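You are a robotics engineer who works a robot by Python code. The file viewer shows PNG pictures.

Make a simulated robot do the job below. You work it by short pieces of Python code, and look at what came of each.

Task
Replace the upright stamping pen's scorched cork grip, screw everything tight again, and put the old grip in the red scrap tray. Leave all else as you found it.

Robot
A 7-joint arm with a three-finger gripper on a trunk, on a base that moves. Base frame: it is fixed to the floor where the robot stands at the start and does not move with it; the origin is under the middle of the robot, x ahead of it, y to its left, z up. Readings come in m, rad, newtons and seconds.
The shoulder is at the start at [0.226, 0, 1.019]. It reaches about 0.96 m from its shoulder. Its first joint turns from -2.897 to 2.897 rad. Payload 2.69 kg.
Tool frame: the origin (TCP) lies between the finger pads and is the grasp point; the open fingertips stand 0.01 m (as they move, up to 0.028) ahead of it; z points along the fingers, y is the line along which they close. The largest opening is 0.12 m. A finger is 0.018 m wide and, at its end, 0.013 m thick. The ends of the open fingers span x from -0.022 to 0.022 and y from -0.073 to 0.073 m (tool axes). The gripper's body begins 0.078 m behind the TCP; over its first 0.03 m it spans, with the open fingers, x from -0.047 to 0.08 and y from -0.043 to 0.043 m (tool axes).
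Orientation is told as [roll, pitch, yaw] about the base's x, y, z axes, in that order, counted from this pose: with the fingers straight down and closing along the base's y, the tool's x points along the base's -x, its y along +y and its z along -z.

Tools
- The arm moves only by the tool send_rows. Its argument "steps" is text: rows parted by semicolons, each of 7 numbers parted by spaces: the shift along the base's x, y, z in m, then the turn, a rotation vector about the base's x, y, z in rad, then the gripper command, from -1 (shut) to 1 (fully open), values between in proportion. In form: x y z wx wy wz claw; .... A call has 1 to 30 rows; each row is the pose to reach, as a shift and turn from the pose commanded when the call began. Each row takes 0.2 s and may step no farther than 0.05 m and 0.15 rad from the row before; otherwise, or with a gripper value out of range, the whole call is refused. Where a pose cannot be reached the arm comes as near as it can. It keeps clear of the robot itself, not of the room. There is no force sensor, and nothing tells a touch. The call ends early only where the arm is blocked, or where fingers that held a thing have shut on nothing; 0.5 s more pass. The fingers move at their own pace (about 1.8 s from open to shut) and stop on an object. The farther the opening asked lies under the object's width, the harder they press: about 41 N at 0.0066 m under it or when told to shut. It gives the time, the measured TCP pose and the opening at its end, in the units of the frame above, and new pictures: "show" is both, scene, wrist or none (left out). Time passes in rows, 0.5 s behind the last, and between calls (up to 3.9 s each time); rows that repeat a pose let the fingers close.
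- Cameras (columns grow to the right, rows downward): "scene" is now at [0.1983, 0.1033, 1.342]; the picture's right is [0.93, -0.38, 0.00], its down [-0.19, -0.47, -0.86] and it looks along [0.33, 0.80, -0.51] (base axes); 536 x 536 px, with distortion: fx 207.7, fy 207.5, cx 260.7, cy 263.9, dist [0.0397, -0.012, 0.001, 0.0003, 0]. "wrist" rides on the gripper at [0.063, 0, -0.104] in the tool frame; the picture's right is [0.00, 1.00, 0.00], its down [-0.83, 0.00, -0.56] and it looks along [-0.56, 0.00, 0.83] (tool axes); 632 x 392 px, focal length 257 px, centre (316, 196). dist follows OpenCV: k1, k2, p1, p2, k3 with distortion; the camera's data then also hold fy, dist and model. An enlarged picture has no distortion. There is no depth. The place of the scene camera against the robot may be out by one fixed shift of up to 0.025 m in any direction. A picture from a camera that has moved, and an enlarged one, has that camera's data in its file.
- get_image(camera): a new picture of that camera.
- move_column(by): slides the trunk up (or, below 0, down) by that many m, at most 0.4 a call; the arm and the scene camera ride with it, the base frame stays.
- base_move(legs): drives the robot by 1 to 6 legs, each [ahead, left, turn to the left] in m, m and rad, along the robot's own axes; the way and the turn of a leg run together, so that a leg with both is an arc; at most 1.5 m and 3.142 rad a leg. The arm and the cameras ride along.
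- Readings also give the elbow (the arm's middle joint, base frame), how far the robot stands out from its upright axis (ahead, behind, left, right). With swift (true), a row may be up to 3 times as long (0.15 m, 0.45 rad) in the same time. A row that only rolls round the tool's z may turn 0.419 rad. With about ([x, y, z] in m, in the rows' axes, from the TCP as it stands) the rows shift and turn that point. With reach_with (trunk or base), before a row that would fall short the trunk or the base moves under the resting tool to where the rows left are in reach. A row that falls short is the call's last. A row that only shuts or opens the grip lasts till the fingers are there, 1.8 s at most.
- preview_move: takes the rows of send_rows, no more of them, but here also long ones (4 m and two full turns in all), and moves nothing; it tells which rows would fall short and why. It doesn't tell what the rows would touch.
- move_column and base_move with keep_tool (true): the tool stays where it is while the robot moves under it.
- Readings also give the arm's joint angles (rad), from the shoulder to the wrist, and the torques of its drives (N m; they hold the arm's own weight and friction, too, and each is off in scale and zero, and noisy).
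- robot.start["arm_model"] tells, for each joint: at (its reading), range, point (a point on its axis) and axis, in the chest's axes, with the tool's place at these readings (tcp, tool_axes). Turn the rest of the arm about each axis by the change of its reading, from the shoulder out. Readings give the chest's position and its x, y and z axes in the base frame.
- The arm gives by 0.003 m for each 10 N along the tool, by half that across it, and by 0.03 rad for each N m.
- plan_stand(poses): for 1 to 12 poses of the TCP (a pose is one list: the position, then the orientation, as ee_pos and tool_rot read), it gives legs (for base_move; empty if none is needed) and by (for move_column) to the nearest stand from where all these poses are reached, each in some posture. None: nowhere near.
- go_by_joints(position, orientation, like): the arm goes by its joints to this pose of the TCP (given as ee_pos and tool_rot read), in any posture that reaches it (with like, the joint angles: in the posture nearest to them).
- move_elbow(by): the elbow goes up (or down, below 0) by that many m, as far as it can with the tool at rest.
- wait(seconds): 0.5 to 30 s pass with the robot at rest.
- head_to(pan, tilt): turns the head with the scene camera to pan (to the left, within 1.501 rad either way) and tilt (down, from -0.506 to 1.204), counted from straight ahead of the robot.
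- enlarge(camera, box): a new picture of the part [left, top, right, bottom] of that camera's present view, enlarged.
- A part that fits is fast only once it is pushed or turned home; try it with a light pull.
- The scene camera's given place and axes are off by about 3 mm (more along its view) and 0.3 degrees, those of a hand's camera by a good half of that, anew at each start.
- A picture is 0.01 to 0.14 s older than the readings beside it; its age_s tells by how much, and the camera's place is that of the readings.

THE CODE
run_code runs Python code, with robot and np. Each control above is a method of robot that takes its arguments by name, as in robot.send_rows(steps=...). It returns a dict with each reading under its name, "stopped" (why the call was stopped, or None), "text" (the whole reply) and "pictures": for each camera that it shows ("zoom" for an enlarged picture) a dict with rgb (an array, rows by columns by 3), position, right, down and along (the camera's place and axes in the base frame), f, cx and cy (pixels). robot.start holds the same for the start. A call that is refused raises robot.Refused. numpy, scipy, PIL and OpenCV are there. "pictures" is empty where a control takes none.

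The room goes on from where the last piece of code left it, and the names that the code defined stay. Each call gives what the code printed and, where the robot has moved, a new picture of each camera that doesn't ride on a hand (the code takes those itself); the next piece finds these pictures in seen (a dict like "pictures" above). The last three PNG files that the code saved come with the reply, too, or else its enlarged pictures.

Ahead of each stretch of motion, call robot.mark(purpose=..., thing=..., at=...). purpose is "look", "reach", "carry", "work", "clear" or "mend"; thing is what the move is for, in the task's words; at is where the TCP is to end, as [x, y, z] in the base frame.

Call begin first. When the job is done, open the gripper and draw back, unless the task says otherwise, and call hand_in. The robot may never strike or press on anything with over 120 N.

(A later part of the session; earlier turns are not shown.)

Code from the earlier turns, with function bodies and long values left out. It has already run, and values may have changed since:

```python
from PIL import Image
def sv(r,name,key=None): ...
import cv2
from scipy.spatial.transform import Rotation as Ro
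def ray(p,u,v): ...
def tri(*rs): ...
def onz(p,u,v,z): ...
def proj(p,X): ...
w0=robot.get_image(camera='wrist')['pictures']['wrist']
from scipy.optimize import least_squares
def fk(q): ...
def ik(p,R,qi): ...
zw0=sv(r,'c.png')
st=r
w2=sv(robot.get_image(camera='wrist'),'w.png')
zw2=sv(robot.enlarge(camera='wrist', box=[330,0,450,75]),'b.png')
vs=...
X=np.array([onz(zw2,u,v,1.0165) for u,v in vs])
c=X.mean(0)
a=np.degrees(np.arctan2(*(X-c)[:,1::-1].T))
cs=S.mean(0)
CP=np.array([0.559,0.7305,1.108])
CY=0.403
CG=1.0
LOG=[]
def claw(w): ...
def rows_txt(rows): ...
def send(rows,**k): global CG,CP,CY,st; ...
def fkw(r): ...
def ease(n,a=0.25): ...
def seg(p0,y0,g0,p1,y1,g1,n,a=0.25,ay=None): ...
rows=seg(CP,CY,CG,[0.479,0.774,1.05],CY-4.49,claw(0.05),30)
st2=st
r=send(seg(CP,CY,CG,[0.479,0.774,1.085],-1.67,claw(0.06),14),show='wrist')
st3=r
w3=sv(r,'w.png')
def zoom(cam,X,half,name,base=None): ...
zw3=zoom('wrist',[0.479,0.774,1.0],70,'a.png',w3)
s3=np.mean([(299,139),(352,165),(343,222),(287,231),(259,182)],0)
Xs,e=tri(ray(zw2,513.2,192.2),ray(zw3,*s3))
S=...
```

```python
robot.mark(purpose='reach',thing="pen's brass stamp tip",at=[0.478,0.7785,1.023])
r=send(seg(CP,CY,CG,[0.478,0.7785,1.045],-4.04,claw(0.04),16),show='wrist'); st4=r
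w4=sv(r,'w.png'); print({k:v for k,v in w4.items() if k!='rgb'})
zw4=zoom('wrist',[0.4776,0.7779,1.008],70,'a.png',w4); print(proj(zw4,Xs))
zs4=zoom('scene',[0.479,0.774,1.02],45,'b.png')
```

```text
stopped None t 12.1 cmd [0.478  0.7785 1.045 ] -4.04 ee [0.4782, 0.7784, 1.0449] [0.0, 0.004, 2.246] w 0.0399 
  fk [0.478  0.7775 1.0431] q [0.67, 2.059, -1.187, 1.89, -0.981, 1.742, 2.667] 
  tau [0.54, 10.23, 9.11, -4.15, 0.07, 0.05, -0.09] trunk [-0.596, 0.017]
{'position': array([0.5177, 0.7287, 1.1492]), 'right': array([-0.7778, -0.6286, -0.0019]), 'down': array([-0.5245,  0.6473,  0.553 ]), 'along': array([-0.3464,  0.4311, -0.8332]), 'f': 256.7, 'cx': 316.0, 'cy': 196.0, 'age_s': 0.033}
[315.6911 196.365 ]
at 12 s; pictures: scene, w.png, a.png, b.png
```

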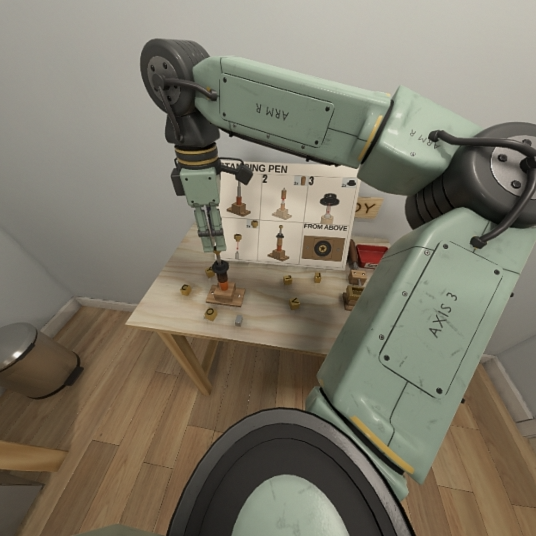

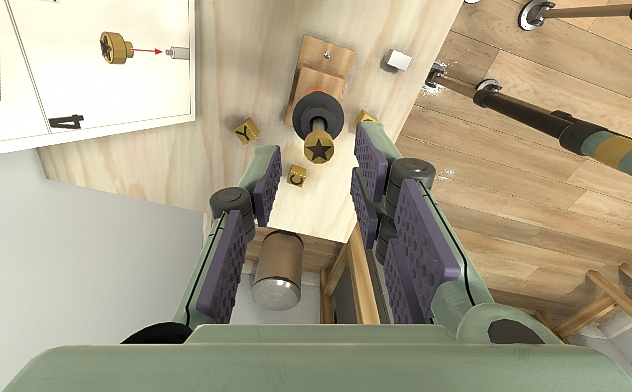

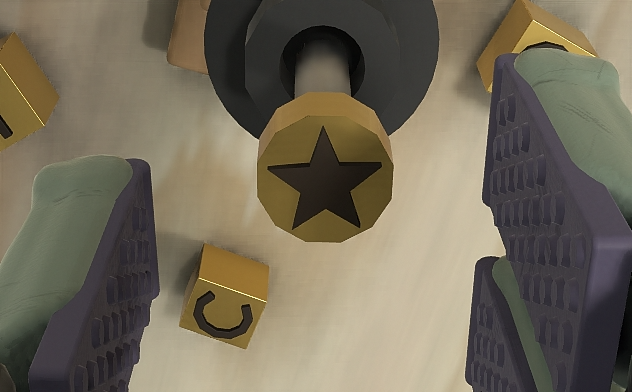

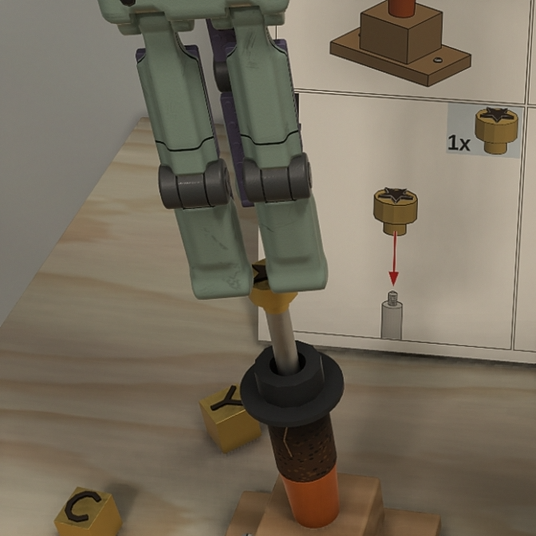

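```python
# nominal camera in tool frame
ca=np.arctan2(0.5563,0.831)
RC=np.array([[0,1,0],[-np.cos(ca),0,-np.sin(ca)],[-np.sin(ca),0,np.cos(ca)]]).T; TC=np.array([0.063,0,-0.104])
def camR(p): 
    U,_,Vt=np.linalg.svd(np.array([p['right'],p['down'],p['along']]).T); return U@Vt
def tool_from_cam(p):
    R=camR(p)@RC.T; return np.array(p['position'])-R@TC,R
CH=(np.array(st2['chest position']),np.array(st2['chest axes']).T)
for w,s in ((w0,robot.start),(w2,st2),(w3,st3),(w4,st4)):
    p,R=tool_from_cam(w);pf,Rf=fkw(s);print(p,R[:,2],'| fk',pf,Rf[:,2],'| ee',s['ee_pos'],Ro.from_matrix(Rf.T@R).as_rotvec(),s['chest position'],s['chest axes'][0])
star={2:[(490,134),(561,135),(565,215),(498,263),(452,214)],3:[(299,139),(352,165),(343,222),(287,231),(259,182)],4:[(323,125),(382,165),(360,228),(293,229),(267,167)]}
col={2:(404,179),3:(309,108),4:(322.5,68)}
ZW={2:zw2,3:zw3,4:zw4};STS={2:st2,3:st3,4:st4}
def pj(p,pos,Rc,X):
    d=(np.atleast_2d(X)-pos)@Rc; return np.c_[p['cx']+p['f']*d[:,0]/d[:,2],p['cy']+p['f']*d[:,1]/d[:,2]]
def solve(mode):
    ks=list(star)
    def f(x):
        res=[x[6:9]/0.0017,x[9:12]/0.003]
        for j,k in enumerate(ks):
            e=x[12+6*j:18+6*j]; res+=[e[:3]/0.0004,e[3:]/0.002]
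            p,R=tool_from_cam(ZW[k]) if mode=='cam' else fkw(STS[k])
            p=p+e[:3];R=Ro.from_rotvec(e[3:]).as_matrix()@R
            pos=p+R@(TC+x[6:9]);Rc=R@Ro.from_rotvec(x[9:12]).as_matrix()@RC
            an=x[5]+np.arange(5)*2*np.pi/5
            P=pj(ZW[k],pos,Rc,np.c_[x[0]+x[4]*np.cos(an),x[1]+x[4]*np.sin(an),np.full(5,x[2])])
            for o in star[k]:
                d=P-o;res.append(d[np.argmin((d**2).sum(1))])
            res.append((pj(ZW[k],pos,Rc,[x[0],x[1],x[3]])[0]-col[k])/1.5)
        return np.concatenate(res)
    s=least_squares(f,np.r_[0.4776,0.7779,1.008,0.9595,0.0078,0.4,np.zeros(6+6*len(ks))],x_scale=0.001)
    sd=np.sqrt(np.diag(np.linalg.inv(s.jac.T@s.jac)))
    print(mode,s.cost,s.x[:12],'\n sd',sd[:12]);return s.x
xa=solve('cam');xb=solve('fk')
# fingers in the tool frame
def tray_(p,u,v,x):
    Rc=Ro.from_rotvec(x[9:12]).as_matrix()@RC; return TC+x[6:9],Rc@np.array([(u-p['cx'])/p['f'],(v-p['cy'])/p['f'],1])
for (u,v),xx in [((150,160),.009),((160,296),-.009),((493,55),.022),((483,205),.004),((475,258),-.004)]:
    o,d=tray_(zw4,u,v,xa);print(xx,o+d*(0.027-o[2])/d[2])
```

```text
[0.6465 0.0935 1.1085] [ 0.     -0.0002 -1.    ] | fk [0.6466 0.0942 1.1075] [-0.0001  0.0015 -1.    ] | ee [0.647, 0.0945, 1.1064] [ 0.0017 -0.0001 -0.0053] [0.1266, -0.0002, 1.0186] [1.0, 0.0, 0.0]
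[0.5588 0.7304 1.1091] [ 0.0001  0.0002 -1.    ] | fk [0.559  0.7297 1.1075] [-0.0008  0.0017 -1.    ] | ee [0.5594, 0.7307, 1.1089] [ 0.0017 -0.0003 -0.0054] [0.118, 0.4385, 1.0186] [0.9195, 0.3931, 0.0]
[0.4787 0.7731 1.086 ] [-0.002  -0.0039 -1.    ] | fk [0.4786 0.7729 1.0835] [-0.0028 -0.0033 -1.    ] | ee [0.4784, 0.7738, 1.0841] [-0.0009 -0.0005 -0.0055] [0.1177, 0.439, 1.0185] [0.9194, 0.3932, 0.0001]
[0.4785 0.7775 1.045 ] [ 0.0039 -0.0019 -1.    ] | fk [0.478  0.7775 1.0431] [ 0.0017 -0.0035 -1.    ] | ee [0.4782, 0.7784, 1.0449] [ 0.0028  0.0002 -0.004 ] [0.1178, 0.439, 1.0186] [0.9194, 0.3932, 0.0]
cam 8.553055616151157 [ 0.4775  0.7772  1.0066  0.9584  0.0079  0.3997 -0.0003 -0.0008 -0.
 -0.0003  0.0002 -0.0021] 
 sd [0.0003 0.0003 0.0023 0.0027 0.0001 0.0054 0.0006 0.0005 0.0017 0.0023
 0.0023 0.0028]
fk 9.117953985500998 [ 0.4771  0.7774  1.003   0.9543  0.008   0.3947  0.0004 -0.001  -0.
  0.0002  0.0001 -0.0021] 
 sd [0.0003 0.0003 0.0023 0.0027 0.0001 0.0054 0.0006 0.0005 0.0017 0.0023
 0.0023 0.0028]
0.009 [ 0.0079 -0.0201  0.027 ]
-0.009 [-0.0108 -0.0202  0.027 ]
0.022 [0.0208 0.0201 0.027 ]
0.004 [0.0021 0.0205 0.027 ]
-0.004 [-0.0052  0.0201  0.027 ]
at 12 s; pictures: none, as the robot has not moved
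```

```python
PX=np.array([0.4772,0.7783])
robot.mark(purpose='reach',thing="pen's brass stamp tip",at=[*PX,1.021])
r=send(seg(CP,CY,CG,[*PX,1.021],-4.04,claw(0.03),4),show='wrist'); st5=r
w5=sv(r,'w.png')
BOX=[256,125,376,200]
zw5=sv(robot.enlarge(camera='wrist',box=BOX),'a.png')
SB=[187,225,247,285]
zs5=sv(robot.enlarge(camera='scene',box=SB),'b.png')
print(tool_from_cam(w5))
```

```text
stopped None t 13.5 cmd [0.4772 0.7783 1.021 ] -4.04 ee [0.4778, 0.779, 1.021] [0.0, 0.005, 2.244] w 0.0291 
  fk [0.4772 0.7781 1.0198] q [0.675, 2.04, -1.222, 1.936, -1.009, 1.698, 2.681] 
  tau [0.67, 9.66, 9.22, -4.08, 0.09, 0.06, -0.02] trunk [-0.596, 0.017]
(array([0.4782, 0.7789, 1.0215]), array([[ 0.6267, -0.7793,  0.0038],
       [-0.7793, -0.6267, -0.0029],
       [ 0.0046, -0.0011, -1.    ]]))
at 14 s; pictures: scene, w.png, a.png, b.png
```

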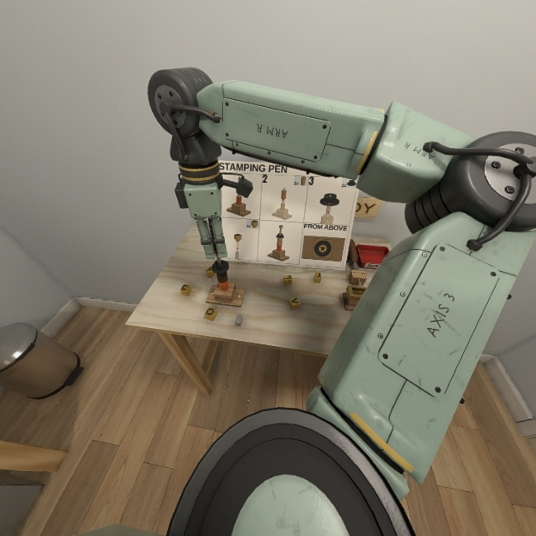

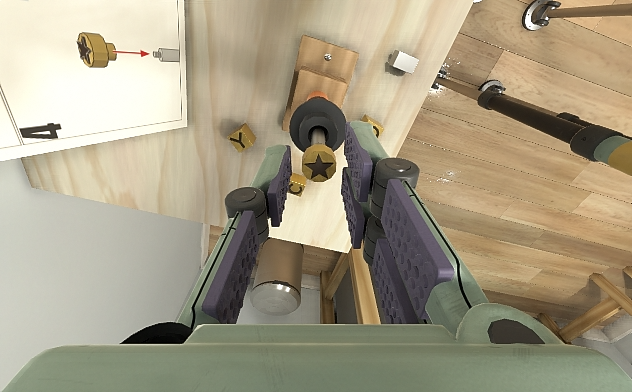

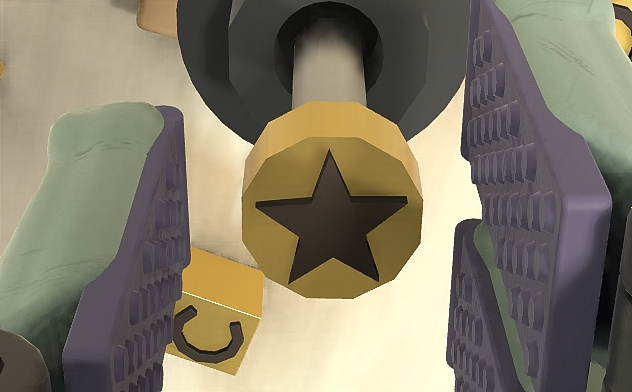

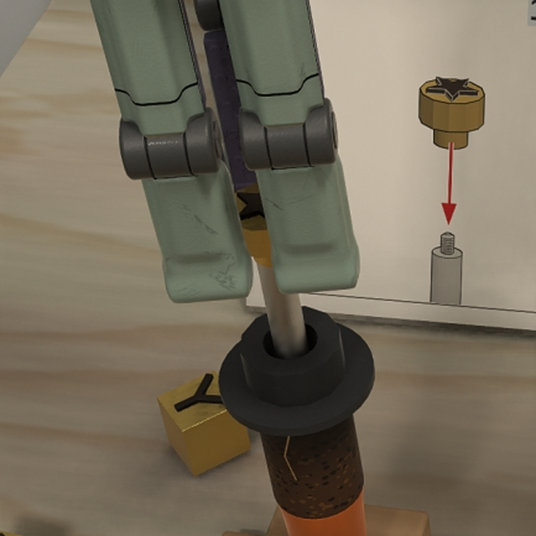

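```python
star[5]=[(329,150),(408,200),(379,283),(289,284),(255,206)];col[5]=(328,55);ZW[5]=zw5;STS[5]=st5
xa=solve('cam');xb=solve('fk')
def star_in_tool(p,pts,x=None,rad=0.008):
    x=xa if x is None else x
    Rc=Ro.from_rotvec(x[9:12]).as_matrix()@RC;pos=TC+x[6:9]
    P=np.array([(lambda o,d:o+d*(0.015-o[2])/d[2])(*tray_(p,u,v,x)) for u,v in pts]);c=P.mean(0)
    r_=np.linalg.norm(P-c,axis=1).mean()
    an=np.angle(np.exp(5j*np.arctan2(P[:,1]-c[1],P[:,0]-c[0])).mean())/5
    return pos+(c-pos)*rad/r_,np.degrees(an),c
print(star_in_tool(zw5,star[5]),star_in_tool(zw4,star[4]))
robot.mark(purpose='reach',thing="pen's brass stamp tip",at=[*PX,1.021])
r=send([(CP,CY,-1)],show='wrist'); st6=r
zw6=sv(robot.enlarge(camera='wrist',box=BOX),'a.png')
zs6=sv(robot.enlarge(camera='scene',box=SB),'b.png')
BOX2=[236,90,396,190]
zv6=sv(robot.enlarge(camera='wrist',box=BOX2),'c.png')
```

```text
cam 15.711472725363873 [ 0.4778  0.7772  1.0078  0.9602  0.0079  0.4006 -0.0007 -0.0007 -0.
 -0.0008  0.0008 -0.002 ] 
 sd [0.0003 0.0003 0.0021 0.0024 0.0001 0.0046 0.0005 0.0004 0.0017 0.002
 0.0023 0.0028]
fk 16.741587280789766 [ 0.4772  0.7772  1.0041  0.9559  0.008   0.3967 -0.0001 -0.0011 -0.
 -0.0007  0.0009 -0.0022] 
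 sd [0.0003 0.0003 0.0021 0.0025 0.0001 0.0046 0.0005 0.0004 0.0017 0.002
 0.0023 0.0028]
(array([0.0004, 0.0011, 0.0144]), np.float64(-2.223698043206999), array([0.0001, 0.0012, 0.015 ])) (array([-0.0005,  0.0014,  0.0385]), np.float64(-1.7036018469885863), array([0.0099, 0.001 , 0.015 ]))
stopped None t 14.5 cmd [0.4772 0.7783 1.021 ] -4.04 ee [0.4774, 0.7787, 1.0209] [0.0, 0.005, 2.244] w 0.0178 
  fk [0.4771 0.7782 1.0197] q [0.675, 2.039, -1.222, 1.936, -1.009, 1.698, 2.681] 
  tau [1.18, 9.77, 9.6, -4.69, -0.36, -0.21, -0.03] trunk [-0.596, 0.017]
at 15 s; pictures: scene, a.png, b.png, c.png
```

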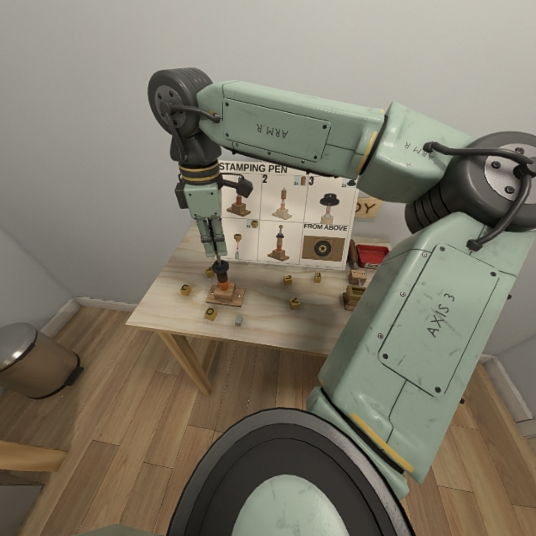

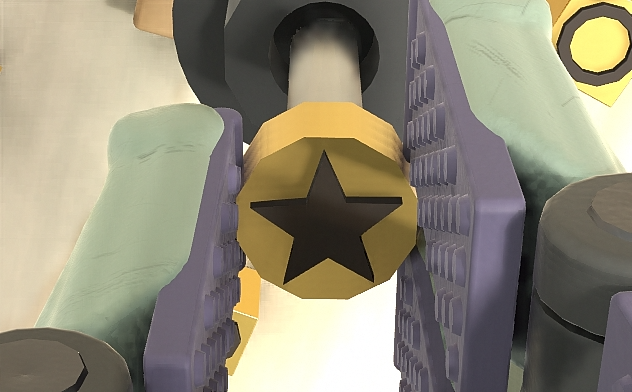

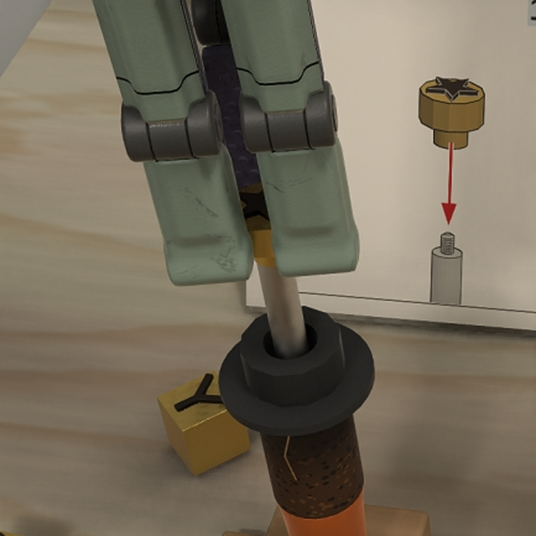

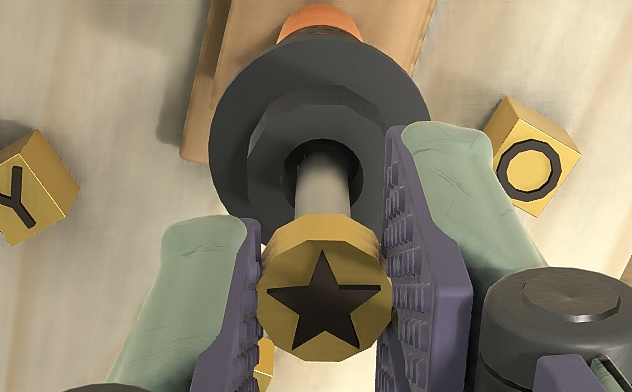

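```python
def jac(r):
    q=np.array(r['joint angles']);C=np.array(r['chest axes']).T;p,R,_=fk(q);J=np.zeros((6,7))
    for i in range(7):
        qq=q.copy();qq[i]+=1e-5;p2,R2,_=fk(qq)
        J[:3,i]=C@(p2-p)/1e-5;J[3:,i]=C@Ro.from_matrix(R2@R.T).as_rotvec()/1e-5
    return J
def wrench(r,r0):
    # what the tool exerts, against a free reading nearby
    J=jac(r);d=np.array(r['joint torques'])-np.array(r0['joint torques'])
    W=np.diag(1/np.array([.3,.3,.3,.3,.1,.1,.05]))
    return np.linalg.lstsq(W@J[[0,1,2,5]].T,W@d,rcond=None)[0].round(2)
print(wrench(st6,st5))
print(robot.get_image(camera='wrist').keys())
robot.mark(purpose='work',thing="pen's brass stamp tip (unscrew)",at=[*PX,1.022])
rows=seg(CP,CY,-1,[0.4769,0.7780,1.022],1.196,-1,17,a=0.2,ay=0.2)
try: r=send(rows,show='wrist')
except robot.Refused as e:
    print('refused',e); r=send(seg(CP,CY,-1,CP,1.196,-1,17,a=0.2,ay=0.2),show='wrist')
st7=r; print(wrench(st7,st5))
zw7=sv(robot.enlarge(camera='wrist',box=BOX),'a.png')
zs7=sv(robot.enlarge(camera='scene',box=SB),'b.png')
zv7=sv(robot.enlarge(camera='wrist',box=BOX2),'c.png')
```

```text
[1.72 1.33 0.97 0.01]
dict_keys(['stopped', 'text', 'taken', 'pictures'])
stopped None t 18.2 cmd [0.4769 0.778  1.022 ] 1.196 ee [0.4761, 0.7788, 1.021] [-0.004, 0.0, 1.2] w 0.0178 
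  fk [0.477  0.7775 1.0204] q [0.614, 1.897, -1.138, 1.939, -1.1, 1.831, -2.478] 
  tau [-0.1, 11.49, 10.75, -3.53, 0.07, -0.87, -0.13] trunk [-0.596, 0.017]
[-1.14  3.28  3.81  0.11]
at 18 s; pictures: scene, a.png, b.png, c.png
```

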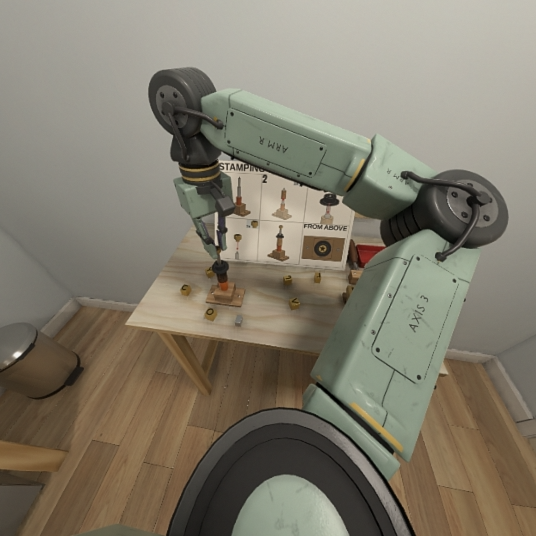

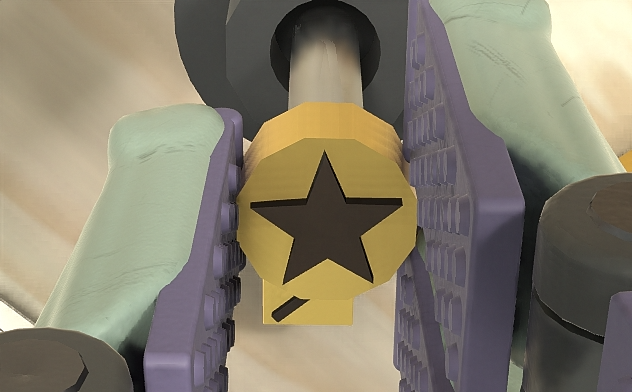

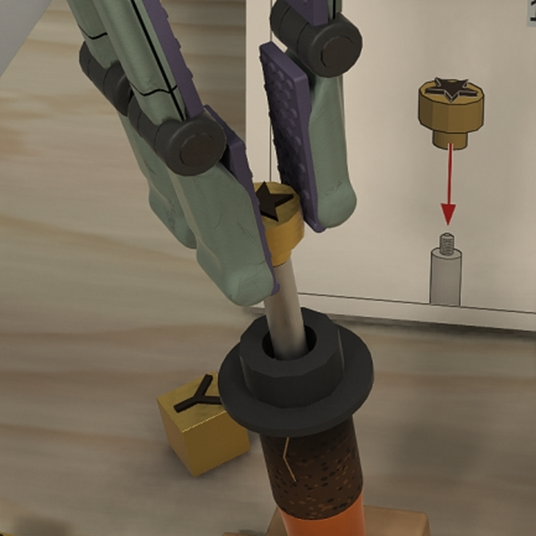

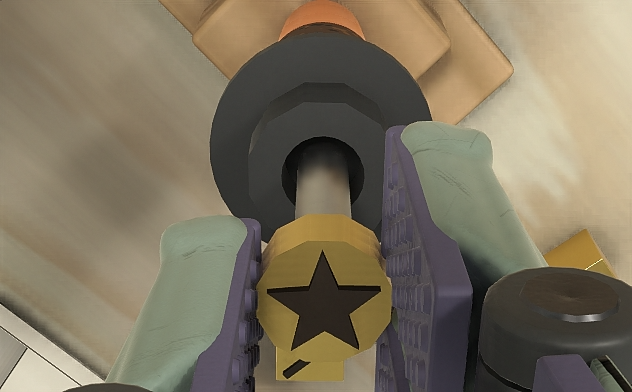

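```python
PICS={}
def look(tag,sb=None):
    d=dict(st=st,cp=CP.copy(),cy=CY)
    d['w']=sv(robot.enlarge(camera='wrist',box=BOX),'a.png')
    d['s']=sv(robot.enlarge(camera='scene',box=sb or SB),'b.png')
    d['v']=sv(robot.enlarge(camera='wrist',box=BOX2),'c.png')
    PICS[tag]=d;return d
robot.mark(purpose='work',thing="pen's brass stamp tip (light pull)",at=[0.4769,0.778,1.0245])
r=send([(CP+[0,-0.0002,0.0025],CY,-1)]); print(wrench(r,st7)); look(8);
```

```text
stopped None t 18.6 cmd [0.4769 0.7778 1.0245] 1.196 ee [0.4762, 0.7789, 1.021] [-0.004, 0.0, 1.2] w 0.0178 
  fk [0.4774 0.7783 1.0208] q [0.616, 1.897, -1.138, 1.939, -1.1, 1.831, -2.478] 
  tau [1.14, 11.61, 12.88, -4.61, -0.12, -0.31, -0.11] trunk [-0.596, 0.017]
[ 1.5  -2.05  5.68 -0.02]
at 19 s; pictures: scene, a.png, b.png, c.png
```

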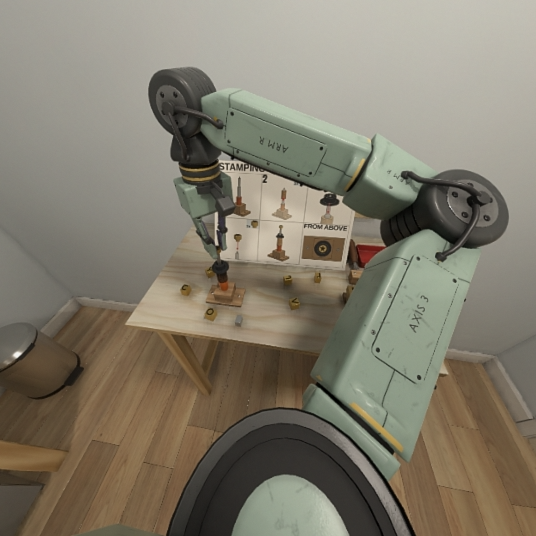

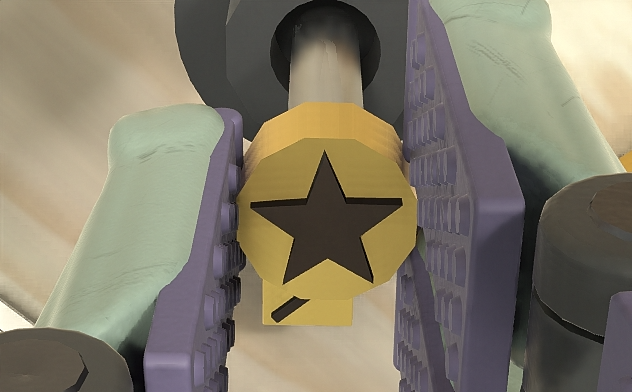

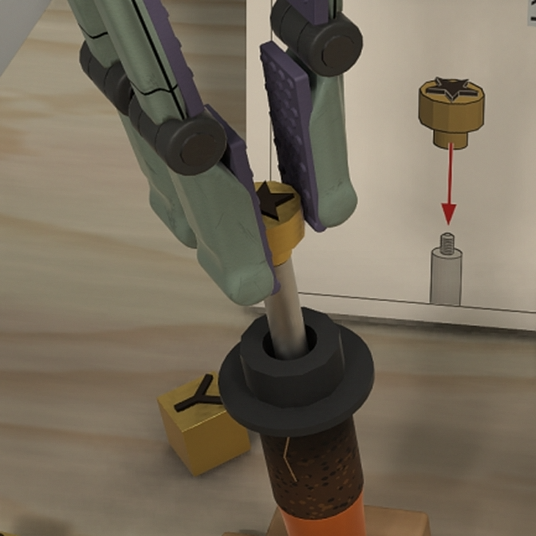

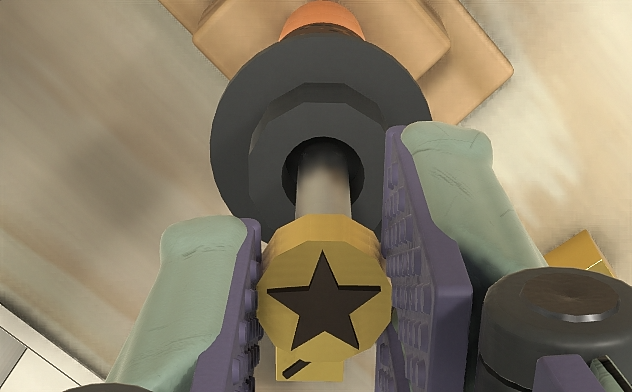

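```python
PX=np.array([0.4769,0.7779])
def roll(p,y0,y1,g,n,p1=None,a=0.15): return seg(p,y0,g,p if p1 is None else p1,y1,g,n,a=a,ay=a)
p=np.array([*PX,1.0217]);go=claw(0.032)
robot.mark(purpose='work',thing="pen's brass stamp tip (unscrew)",at=[*PX,1.0245])
r=send([(p,CY,-1),(p,CY,go)]+roll(p,CY,-4.04,go,15)); st9=r; look(9)
r=send([(p,CY,-1)]+roll(p,CY,1.196,-1,17,p1=[*PX,1.0245])); print(wrench(r,st7)); look(10);
```

```text
stopped None t 22.8 cmd [0.4769 0.7779 1.0217] -4.04 ee [0.4761, 0.7785, 1.0207] [-0.003, 0.0, 2.243] w 0.0315 
  fk [0.4756 0.7785 1.0215] q [0.679, 2.037, -1.216, 1.941, -1.007, 1.696, 2.686] 
  tau [1.31, 9.97, 9.5, -4.41, 0.14, 0.17, -0.02] trunk [-0.596, 0.017]
stopped None t 27.4 cmd [0.4769 0.7779 1.0245] 1.196 ee [0.4773, 0.7785, 1.022] [-0.005, -0.001, 1.198] w 0.018 
  fk [0.4773 0.7784 1.0223] q [0.614, 1.897, -1.133, 1.937, -1.1, 1.836, -2.475] 
  tau [0.57, 11.24, 12.1, -3.64, 0.6, 0.01, -0.08] trunk [-0.596, 0.017]
[-1.23 -4.08  3.47 -0.05]
at 27 s; pictures: scene, a.png, b.png, c.png
```

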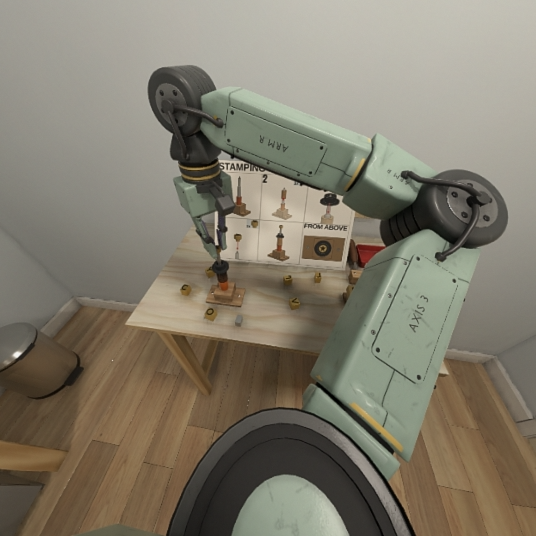

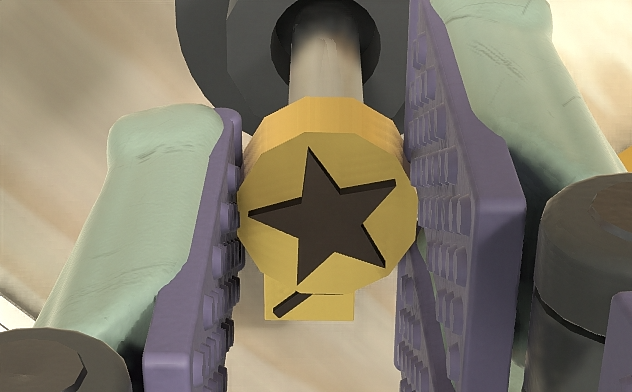

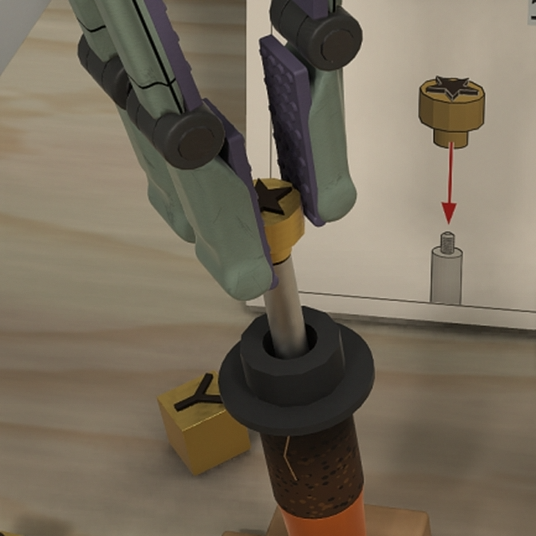

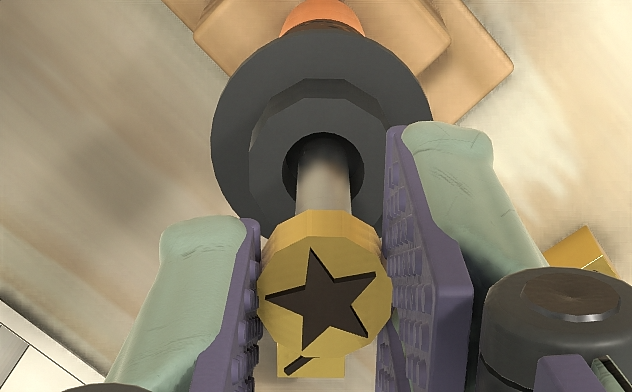

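```python
p=np.array([*PX,1.0222])
robot.mark(purpose='work',thing="pen's brass stamp tip (unscrew)",at=[*PX,1.0255])
r=send([(p,CY,-1),(p,CY,go)]+roll(p,CY,-4.04,go,15)); look(11)
r=send([(p,CY,-1)]+roll(p,CY,1.196,-1,17,p1=[*PX,1.0255])); print(wrench(r,st7)); look(12);
```

```text
stopped None t 31.8 cmd [0.4769 0.7779 1.0222] -4.04 ee [0.477, 0.7785, 1.0221] [-0.002, -0.001, 2.244] w 0.0315 
  fk [0.4767 0.7786 1.0223] q [0.677, 2.033, -1.213, 1.937, -1.011, 1.702, 2.683] 
  tau [1.24, 10.2, 9.7, -4.03, 0.11, 0.04, -0.1] trunk [-0.596, 0.017]
stopped None t 36.4 cmd [0.4769 0.7779 1.0255] 1.196 ee [0.4765, 0.7769, 1.0224] [-0.005, -0.001, 1.196] w 0.018 
  fk [0.4771 0.7781 1.0228] q [0.611, 1.892, -1.131, 1.937, -1.101, 1.841, -2.47] 
  tau [-0.73, 11.71, 13.39, -3.91, 0.42, -0.38, -0.04] trunk [-0.596, 0.017]
[-1.56 -1.96  6.22 -0.07]
at 36 s; pictures: scene, a.png, b.png, c.png
```

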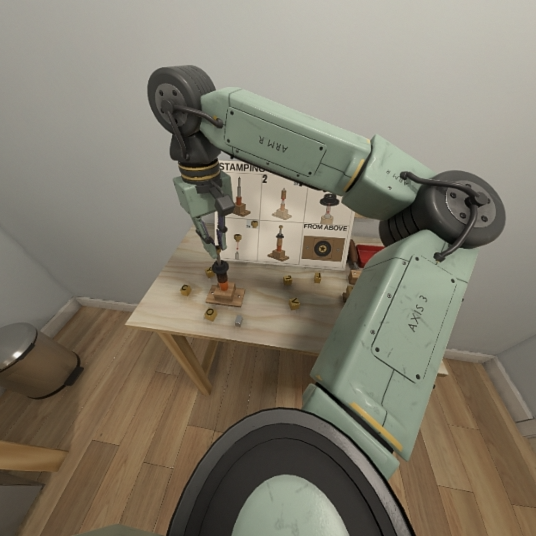

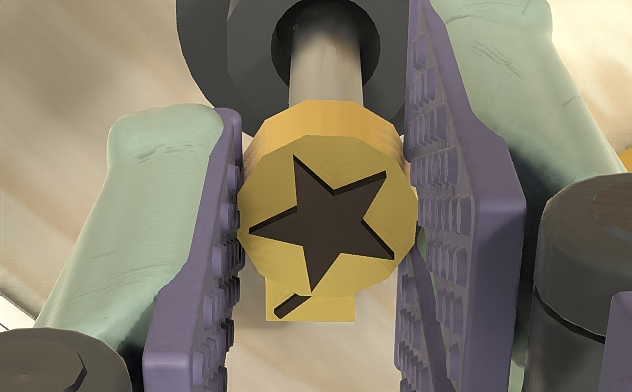

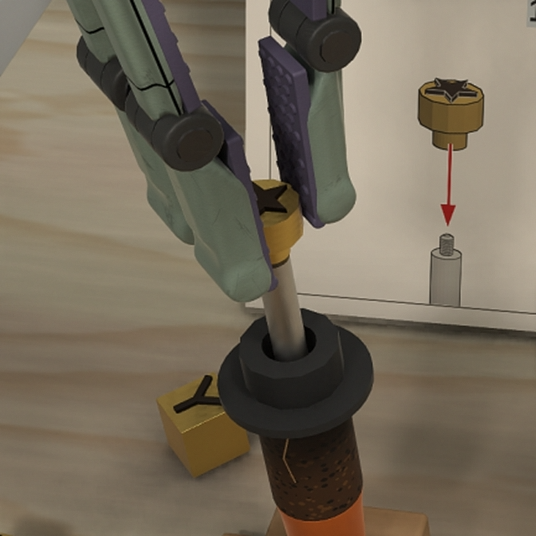

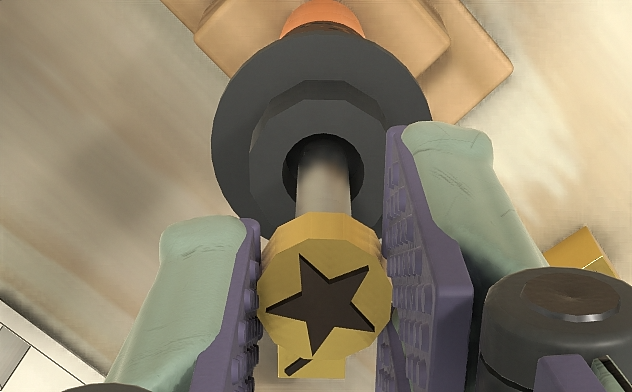

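```python
def gray(p): return cv2.cvtColor(p['rgb'],cv2.COLOR_RGB2GRAY).astype(np.float32)
def reg(a,b,box):
    l,t,r_,bt=box;A=gray(a)[t:bt,l:r_];B=gray(b)
    M=np.array([[1,0,l],[0,1,t]],np.float32)
    _,M=cv2.findTransformECC(A,B,M,cv2.MOTION_TRANSLATION,(3,100,1e-5),None,5);return M[:,2]-[l,t]
def strip(ps,box=(225,165,325,285),k=3,name='a.png'):
    out=[]
    for s in ps:
        d=reg(zs7,s,(395,60,500,300));print(d,end=' ')
        im=cv2.warpAffine(s['rgb'],np.array([[k,0,-k*(box[0]+d[0])],[0,k,-k*(box[1]+d[1])]],float),(k*(box[2]-box[0]),k*(box[3]-box[1])),flags=cv2.INTER_CUBIC)
        out.append(im)
    im=np.hstack(out);im=np.clip(im*1.4,0,255).astype(np.uint8);im[::10*k,::3]=(0,255,255)
    Image.fromarray(im).save(name)
strip([zs7,PICS[10]['s'],PICS[12]['s']],k=4)
```

```text
[-0.0003 -0.0042] [ 0.6726 -1.424 ] [-0.2229  0.4442]
at 36 s; pictures: a.png
```

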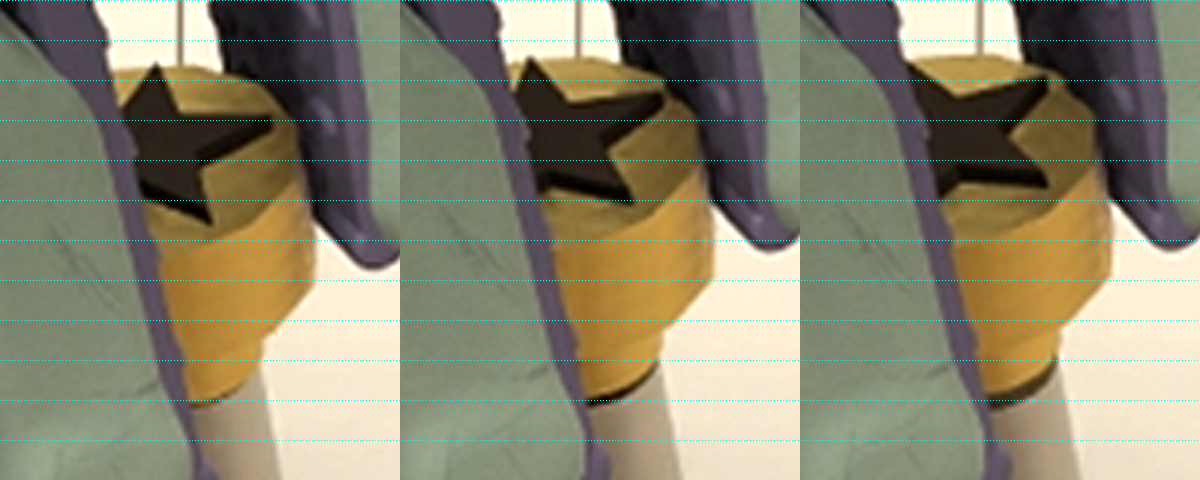

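```python
def prof(s,x0,x1,y0,y1):
    d=reg(zs7,s,(215,300,385,500)); d2=reg(zs7,s,(395,60,500,300))
    im=cv2.warpAffine(s['rgb'].astype(np.float32),np.array([[1,0,-d[0]],[0,1,-d[1]]],float),(536,536),flags=cv2.INTER_CUBIC)
    return im,d,d2
for s in (zs7,PICS[8]['s'],PICS[10]['s'],PICS[12]['s']):
    im,d,d2=prof(s,0,0,0,0)
    b=im[170:190,273:278,2].mean(1); top=170+((b-b[-3:].mean())/(b[:3].mean()-b[-3:].mean())).clip(0,1).sum()
    b=im[232:256,294:300,2].mean(1); bot=256-((b-b[:3].mean())/(b[-3:].mean()-b[:3].mean())).clip(0,1).sum()
    print(d,d2,top,bot)
```

```text
[-0.0002  0.0199] [-0.0003 -0.0042] 181.76132 244.67741
[ 0.4694 -0.3209] [ 0.4231 -0.4107] 181.88768 244.7341
[ 0.6489 -1.2752] [ 0.6726 -1.424 ] 179.8527 242.50275
[-0.28    0.8769] [-0.2229  0.4442] 181.08095 240.79129
at 36 s; pictures: none, as the robot has not moved
```

```python
p=np.array([*PX,1.0228])
robot.mark(purpose='work',thing="pen's brass stamp tip (unscrew)",at=[*PX,1.026])
r=send([(p,CY,-1),(p,CY,go)]+roll(p,CY,-4.04,go,15)); look(13)
r=send([(p,CY,-1)]+roll(p,CY,1.58,-1,17,p1=[*PX,1.026])); print(wrench(r,st7)); look(14);
```

```text
stopped None t 40.5 cmd [0.4769 0.7779 1.0228] -4.04 ee [0.4761, 0.7772, 1.0222] [-0.001, 0.002, 2.243] w 0.0316 
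  fk [0.4762 0.7789 1.0226] q [0.677, 2.042, -1.216, 1.934, -1.004, 1.7, 2.681] 
  tau [0.95, 9.74, 9.15, -4.44, 0.14, 0.12, -0.09] trunk [-0.596, 0.017]
stopped None t 45.2 cmd [0.4769 0.7779 1.026 ] 1.58 ee [0.4765, 0.7772, 1.0227] [-0.006, 0.001, 1.576] w 0.018 
  fk [0.477  0.7784 1.0234] q [0.576, 1.829, -1.087, 1.934, -1.141, 1.911, -2.82] 
  tau [0.17, 12.05, 12.9, -2.94, 0.46, 0.26, -0.09] trunk [-0.596, 0.017]
[-1.04 -4.79  5.39 -0.02]
at 45 s; pictures: scene, a.png, b.png, c.png
```

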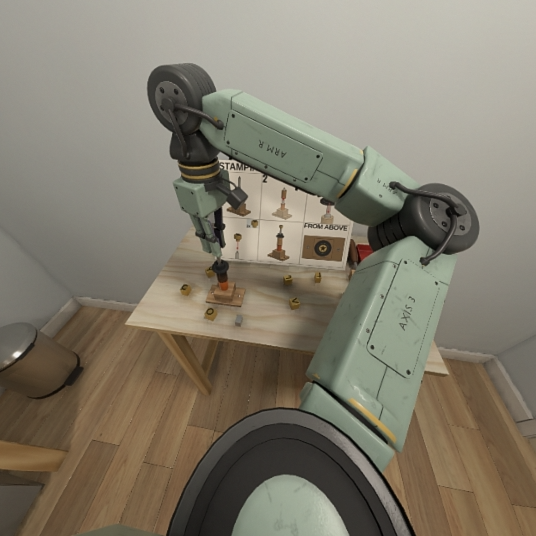

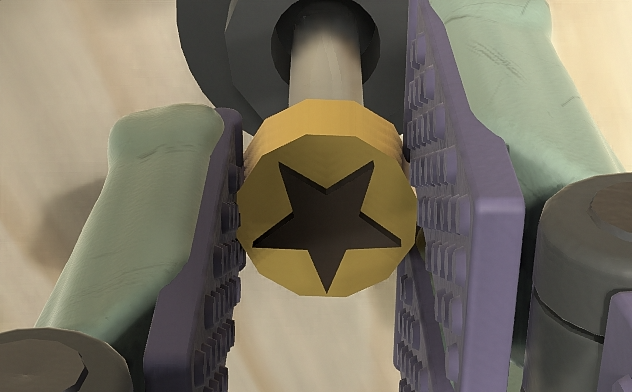

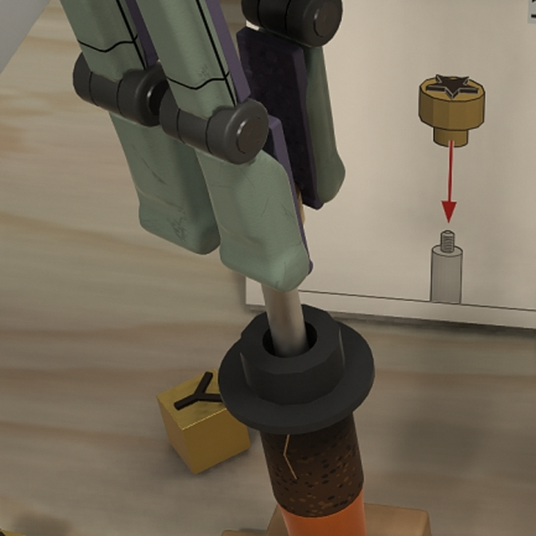

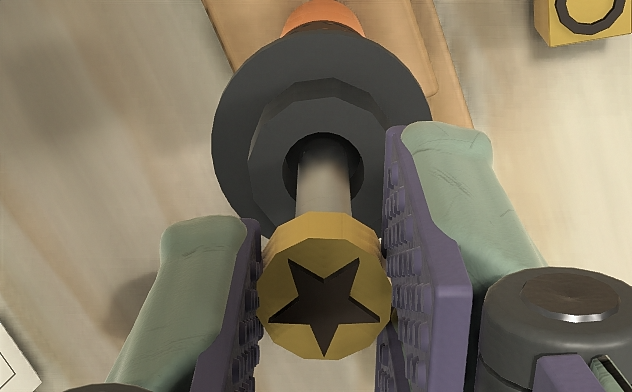

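```python
p=np.array([*PX,1.0233])
robot.mark(purpose='work',thing="pen's brass stamp tip (unscrew)",at=[*PX,1.0267])
r=send([(p,CY,-1),(p,CY,go)]+roll(p,CY,-4.18,go,17)); look(15)
r=send([(p,CY,-1)]+roll(p,CY,1.58,-1,17,p1=[*PX,1.0267])); print(wrench(r,st7)); look(16);
```

```text
stopped None t 49.9 cmd [0.4769 0.7779 1.0233] -4.18 ee [0.4753, 0.7794, 1.0229] [-0.002, -0.001, 2.102] w 0.0315 
  fk [0.4748 0.7795 1.0233] q [0.686, 2.063, -1.229, 1.936, -0.99, 1.679, 2.813] 
  tau [1.29, 9.34, 9.54, -4.34, 0.05, -0.05, -0.02] trunk [-0.596, 0.017]
stopped None t 54.6 cmd [0.4769 0.7779 1.0267] 1.58 ee [0.4768, 0.7788, 1.0279] [0.002, -0.004, 1.586] w 0.0182 
  fk [0.475  0.7789 1.028 ] q [0.574, 1.826, -1.079, 1.927, -1.134, 1.915, -2.829] 
  tau [0.77, 11.03, 9.23, -2.58, 0.08, 0.03, 0.01] trunk [-0.596, 0.017]
[ 0.55 -3.58 -3.59 -0.13]
at 55 s; pictures: scene, a.png, b.png, c.png
```

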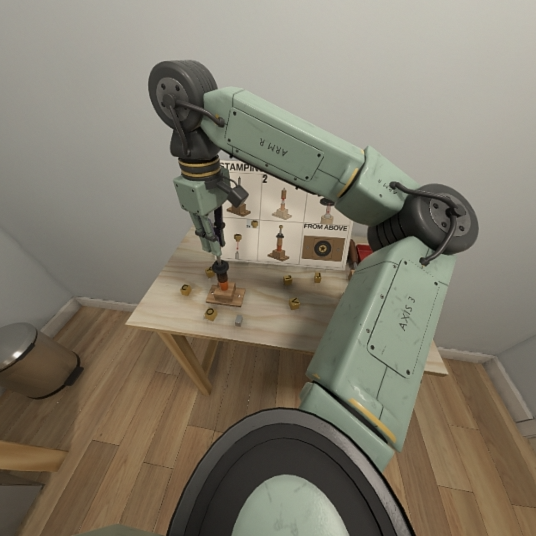

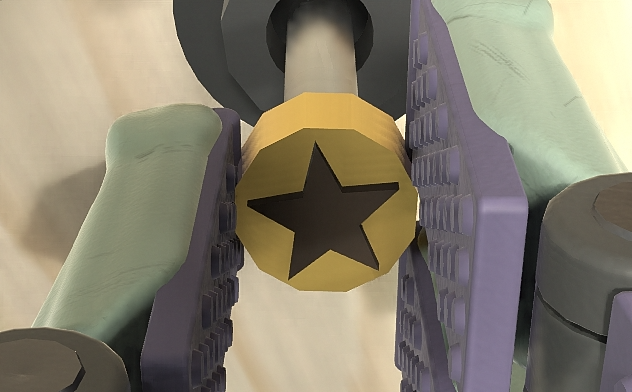

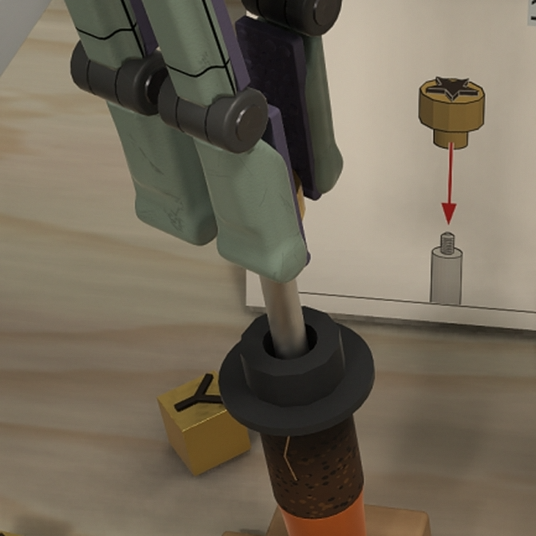

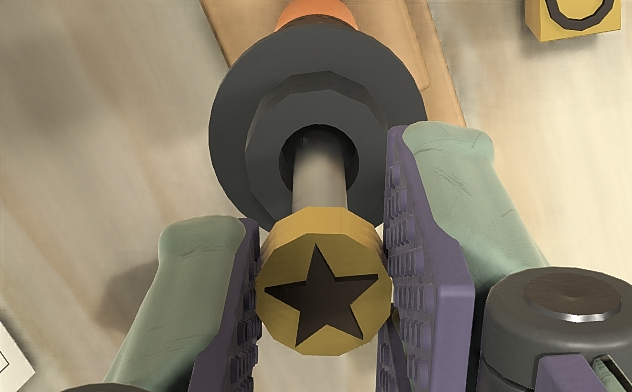

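```python
TH=0.403;N=np.array([np.cos(TH),np.sin(TH),0]);T=np.array([-np.sin(TH),np.cos(TH),0])
def nt(n,t,z): return N*n+T*t+np.array([0,0,z])
def cal(p,x=None):
    x=xa if x is None else x
    tp,R=tool_from_cam(p);Rc=R@Ro.from_rotvec(x[9:12]).as_matrix()@RC
    q=dict(p);q.update(position=tp+R@(TC+x[6:9]),right=Rc[:,0],down=Rc[:,1],along=Rc[:,2]);return q
def ortho(p,z,nr=(0.6,0.9),tr=(0.28,0.68),res=0.0005):
    n=np.arange(nr[1],nr[0],-res);t=np.arange(tr[1],tr[0],-res)
    X=n[:,None,None]*N+t[None,:,None]*T+np.array([0,0,z]);d=X-p['position'];a=d@p['along']
    u=p['cx']+p['f']*(d@p['right'])/a;v=p['cy']+p['f']*(d@p['down'])/a
    return cv2.remap(p['rgb'],u.astype(np.float32),v.astype(np.float32),cv2.INTER_CUBIC)
print('screw',tri(ray(cal(zw2),93,162),ray(cal(w3),299.5,50),ray(cal(w4),327,55),ray(cal(w5),328,57)))
print('C top',tri(ray(cal(w2),477,28),ray(cal(zw4),224,313),ray(cal(zw5),208,332)))
for zt in (0.82,0.825,0.83):
    print(zt,'C bottom',onz(cal(zw4),204,243,zt),onz(cal(zw4),270,265,zt))
for zt in (0.84,0.845,0.85):
    print(zt,'C top',onz(cal(zw4),197,277,zt),onz(cal(zw4),267,303,zt))
ims=[ortho(cal(w),0.825,res=0.0007) for w in (w2,w3,w4,w5)]
Image.fromarray(np.vstack([np.hstack(ims[:2]),np.hstack(ims[2:])])).save('a.png')
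```

```text
screw (array([0.4608, 0.7708, 0.4642]), [0.024901694943533947, 0.026433588108811433, 0.012871037721727931, 0.011326198677663579])
C top (array([0.427 , 0.8858, 0.8397]), [0.0006040072419912388, 0.000982298278010382, 0.0003881292250199883])
0.82 C bottom [0.4413 0.8782 0.82  ] [0.4204 0.8712 0.82  ]
0.825 C bottom [0.4425 0.876  0.825 ] [0.4219 0.8691 0.825 ]
0.83 C bottom [0.4437 0.8737 0.83  ] [0.4234 0.8669 0.83  ]
0.84 C top [0.4409 0.8797 0.84  ] [0.419  0.8735 0.84  ]
0.845 C top [0.4422 0.8773 0.845 ] [0.4206 0.8712 0.845 ]
0.85 C top [0.4434 0.8749 0.85  ] [0.4222 0.8688 0.85  ]
at 55 s; pictures: a.png
```

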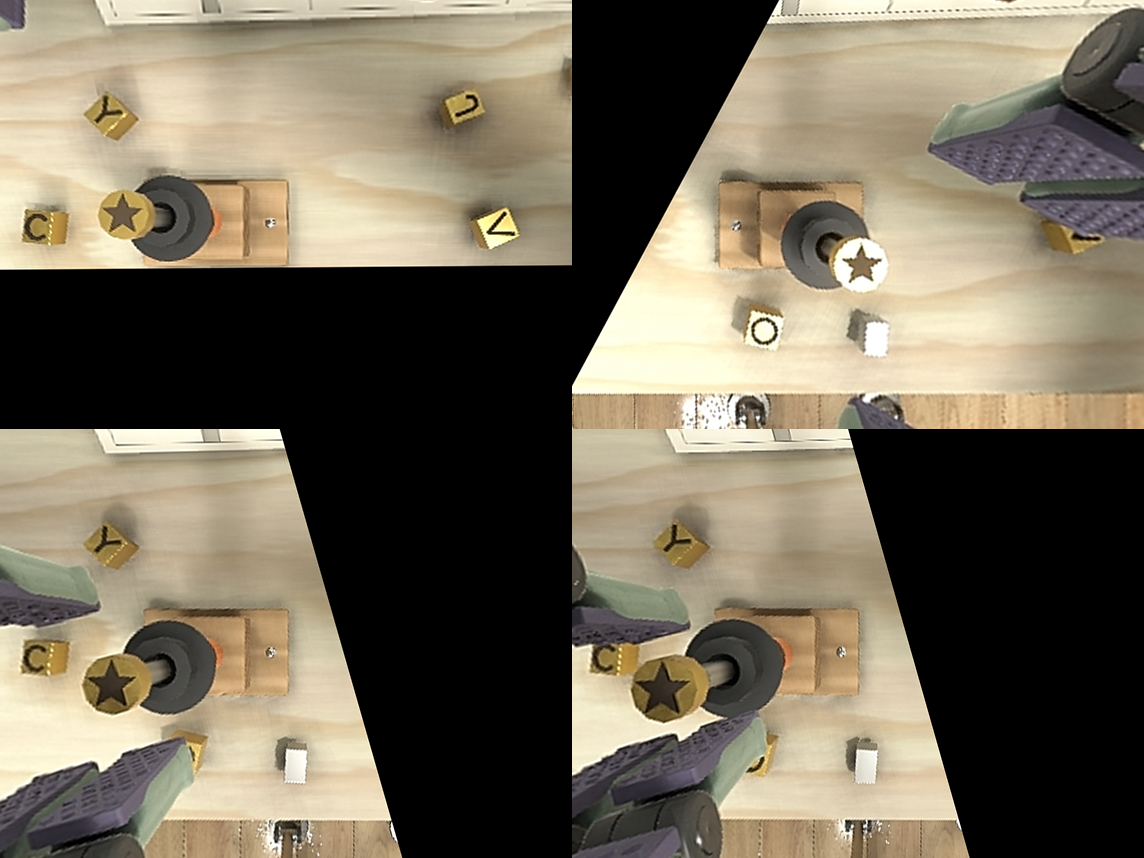

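```python
def path(pts,y1=None,g1=None,v=0.035,wy=0.14,rad=0.03,yr=(0,1),gr=(0,1),a=0.25,n=None):
    # rounded polyline from the commanded pose; yaw and grip blend over the given share of the time
    P=[CP.copy()]+[np.array(p,float) for p in pts];Q=[P[0]]
    for i in range(1,len(P)-1):
        ri=rad[i-1] if np.ndim(rad) else rad
        l0=np.linalg.norm(P[i]-P[i-1]);l1=np.linalg.norm(P[i+1]-P[i]);d0=min(ri,l0*(0.9 if i==1 else .5));d1=min(ri,l1*(0.9 if i==len(P)-2 else .5))
        A=P[i]+(P[i-1]-P[i])*d0/l0;B=P[i]+(P[i+1]-P[i])*d1/l1
        Q+=[(1-t)**2*A+2*t*(1-t)*P[i]+t*t*B for t in np.linspace(0,1,15)]
    Q=np.array(Q+[P[-1]]);s=np.r_[0,np.cumsum(np.linalg.norm(np.diff(Q,axis=0),axis=1))]
    y1=CY if y1 is None else y1;g1=CG if g1 is None else g1
    n=n or int(np.ceil(max(s[-1]/v/(1-a),abs(y1-CY)/wy/(yr[1]-yr[0]),2)))
    e=ease(n,a)*s[-1];t=np.arange(1,n+1)/n
    fy=np.clip((t-yr[0])/(yr[1]-yr[0]),0,1);fg=np.clip((t-gr[0])/(gr[1]-gr[0]),0,1)
    return [(np.array([np.interp(e[i],s,Q[:,k]) for k in range(3)]),CY+(y1-CY)*fy[i],CG+(g1-CG)*fg[i]) for i in range(n)]
TIP=nt(0.77,0.41,0)[:2];print(TIP)
robot.mark(purpose='carry',thing="pen's brass stamp tip",at=[*TIP,0.852])
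rows=path([[*PX,1.058],[*TIP,1.03],[*TIP,0.875]],y1=0.55,rad=[0.018,0.06],yr=(0.15,0.9))
print(len(rows))
r=send(rows,show='wrist');w17=sv(r,'w.png');d=look(17)
zs17=zoom('scene',[TIP[0],TIP[1]-0.004,0.86],30,'b.png');sv(r,'w.png');
```

```text
[0.5475 0.6791]
11
stopped None t 57.2 cmd [0.5475 0.6791 0.875 ] 0.55 ee [0.5492, 0.6801, 0.874] [-0.003, 0.002, 0.555] w 0.0182 
  fk [0.5476 0.6809 0.8732] q [0.965, 1.745, -1.414, 2.149, -1.337, 1.609, -2.089] 
  tau [0.44, 10.6, 10.44, -1.56, 0.09, 0.02, -0.1] trunk [-0.596, 0.017]
at 57 s; pictures: scene, c.png, b.png, w.png
```

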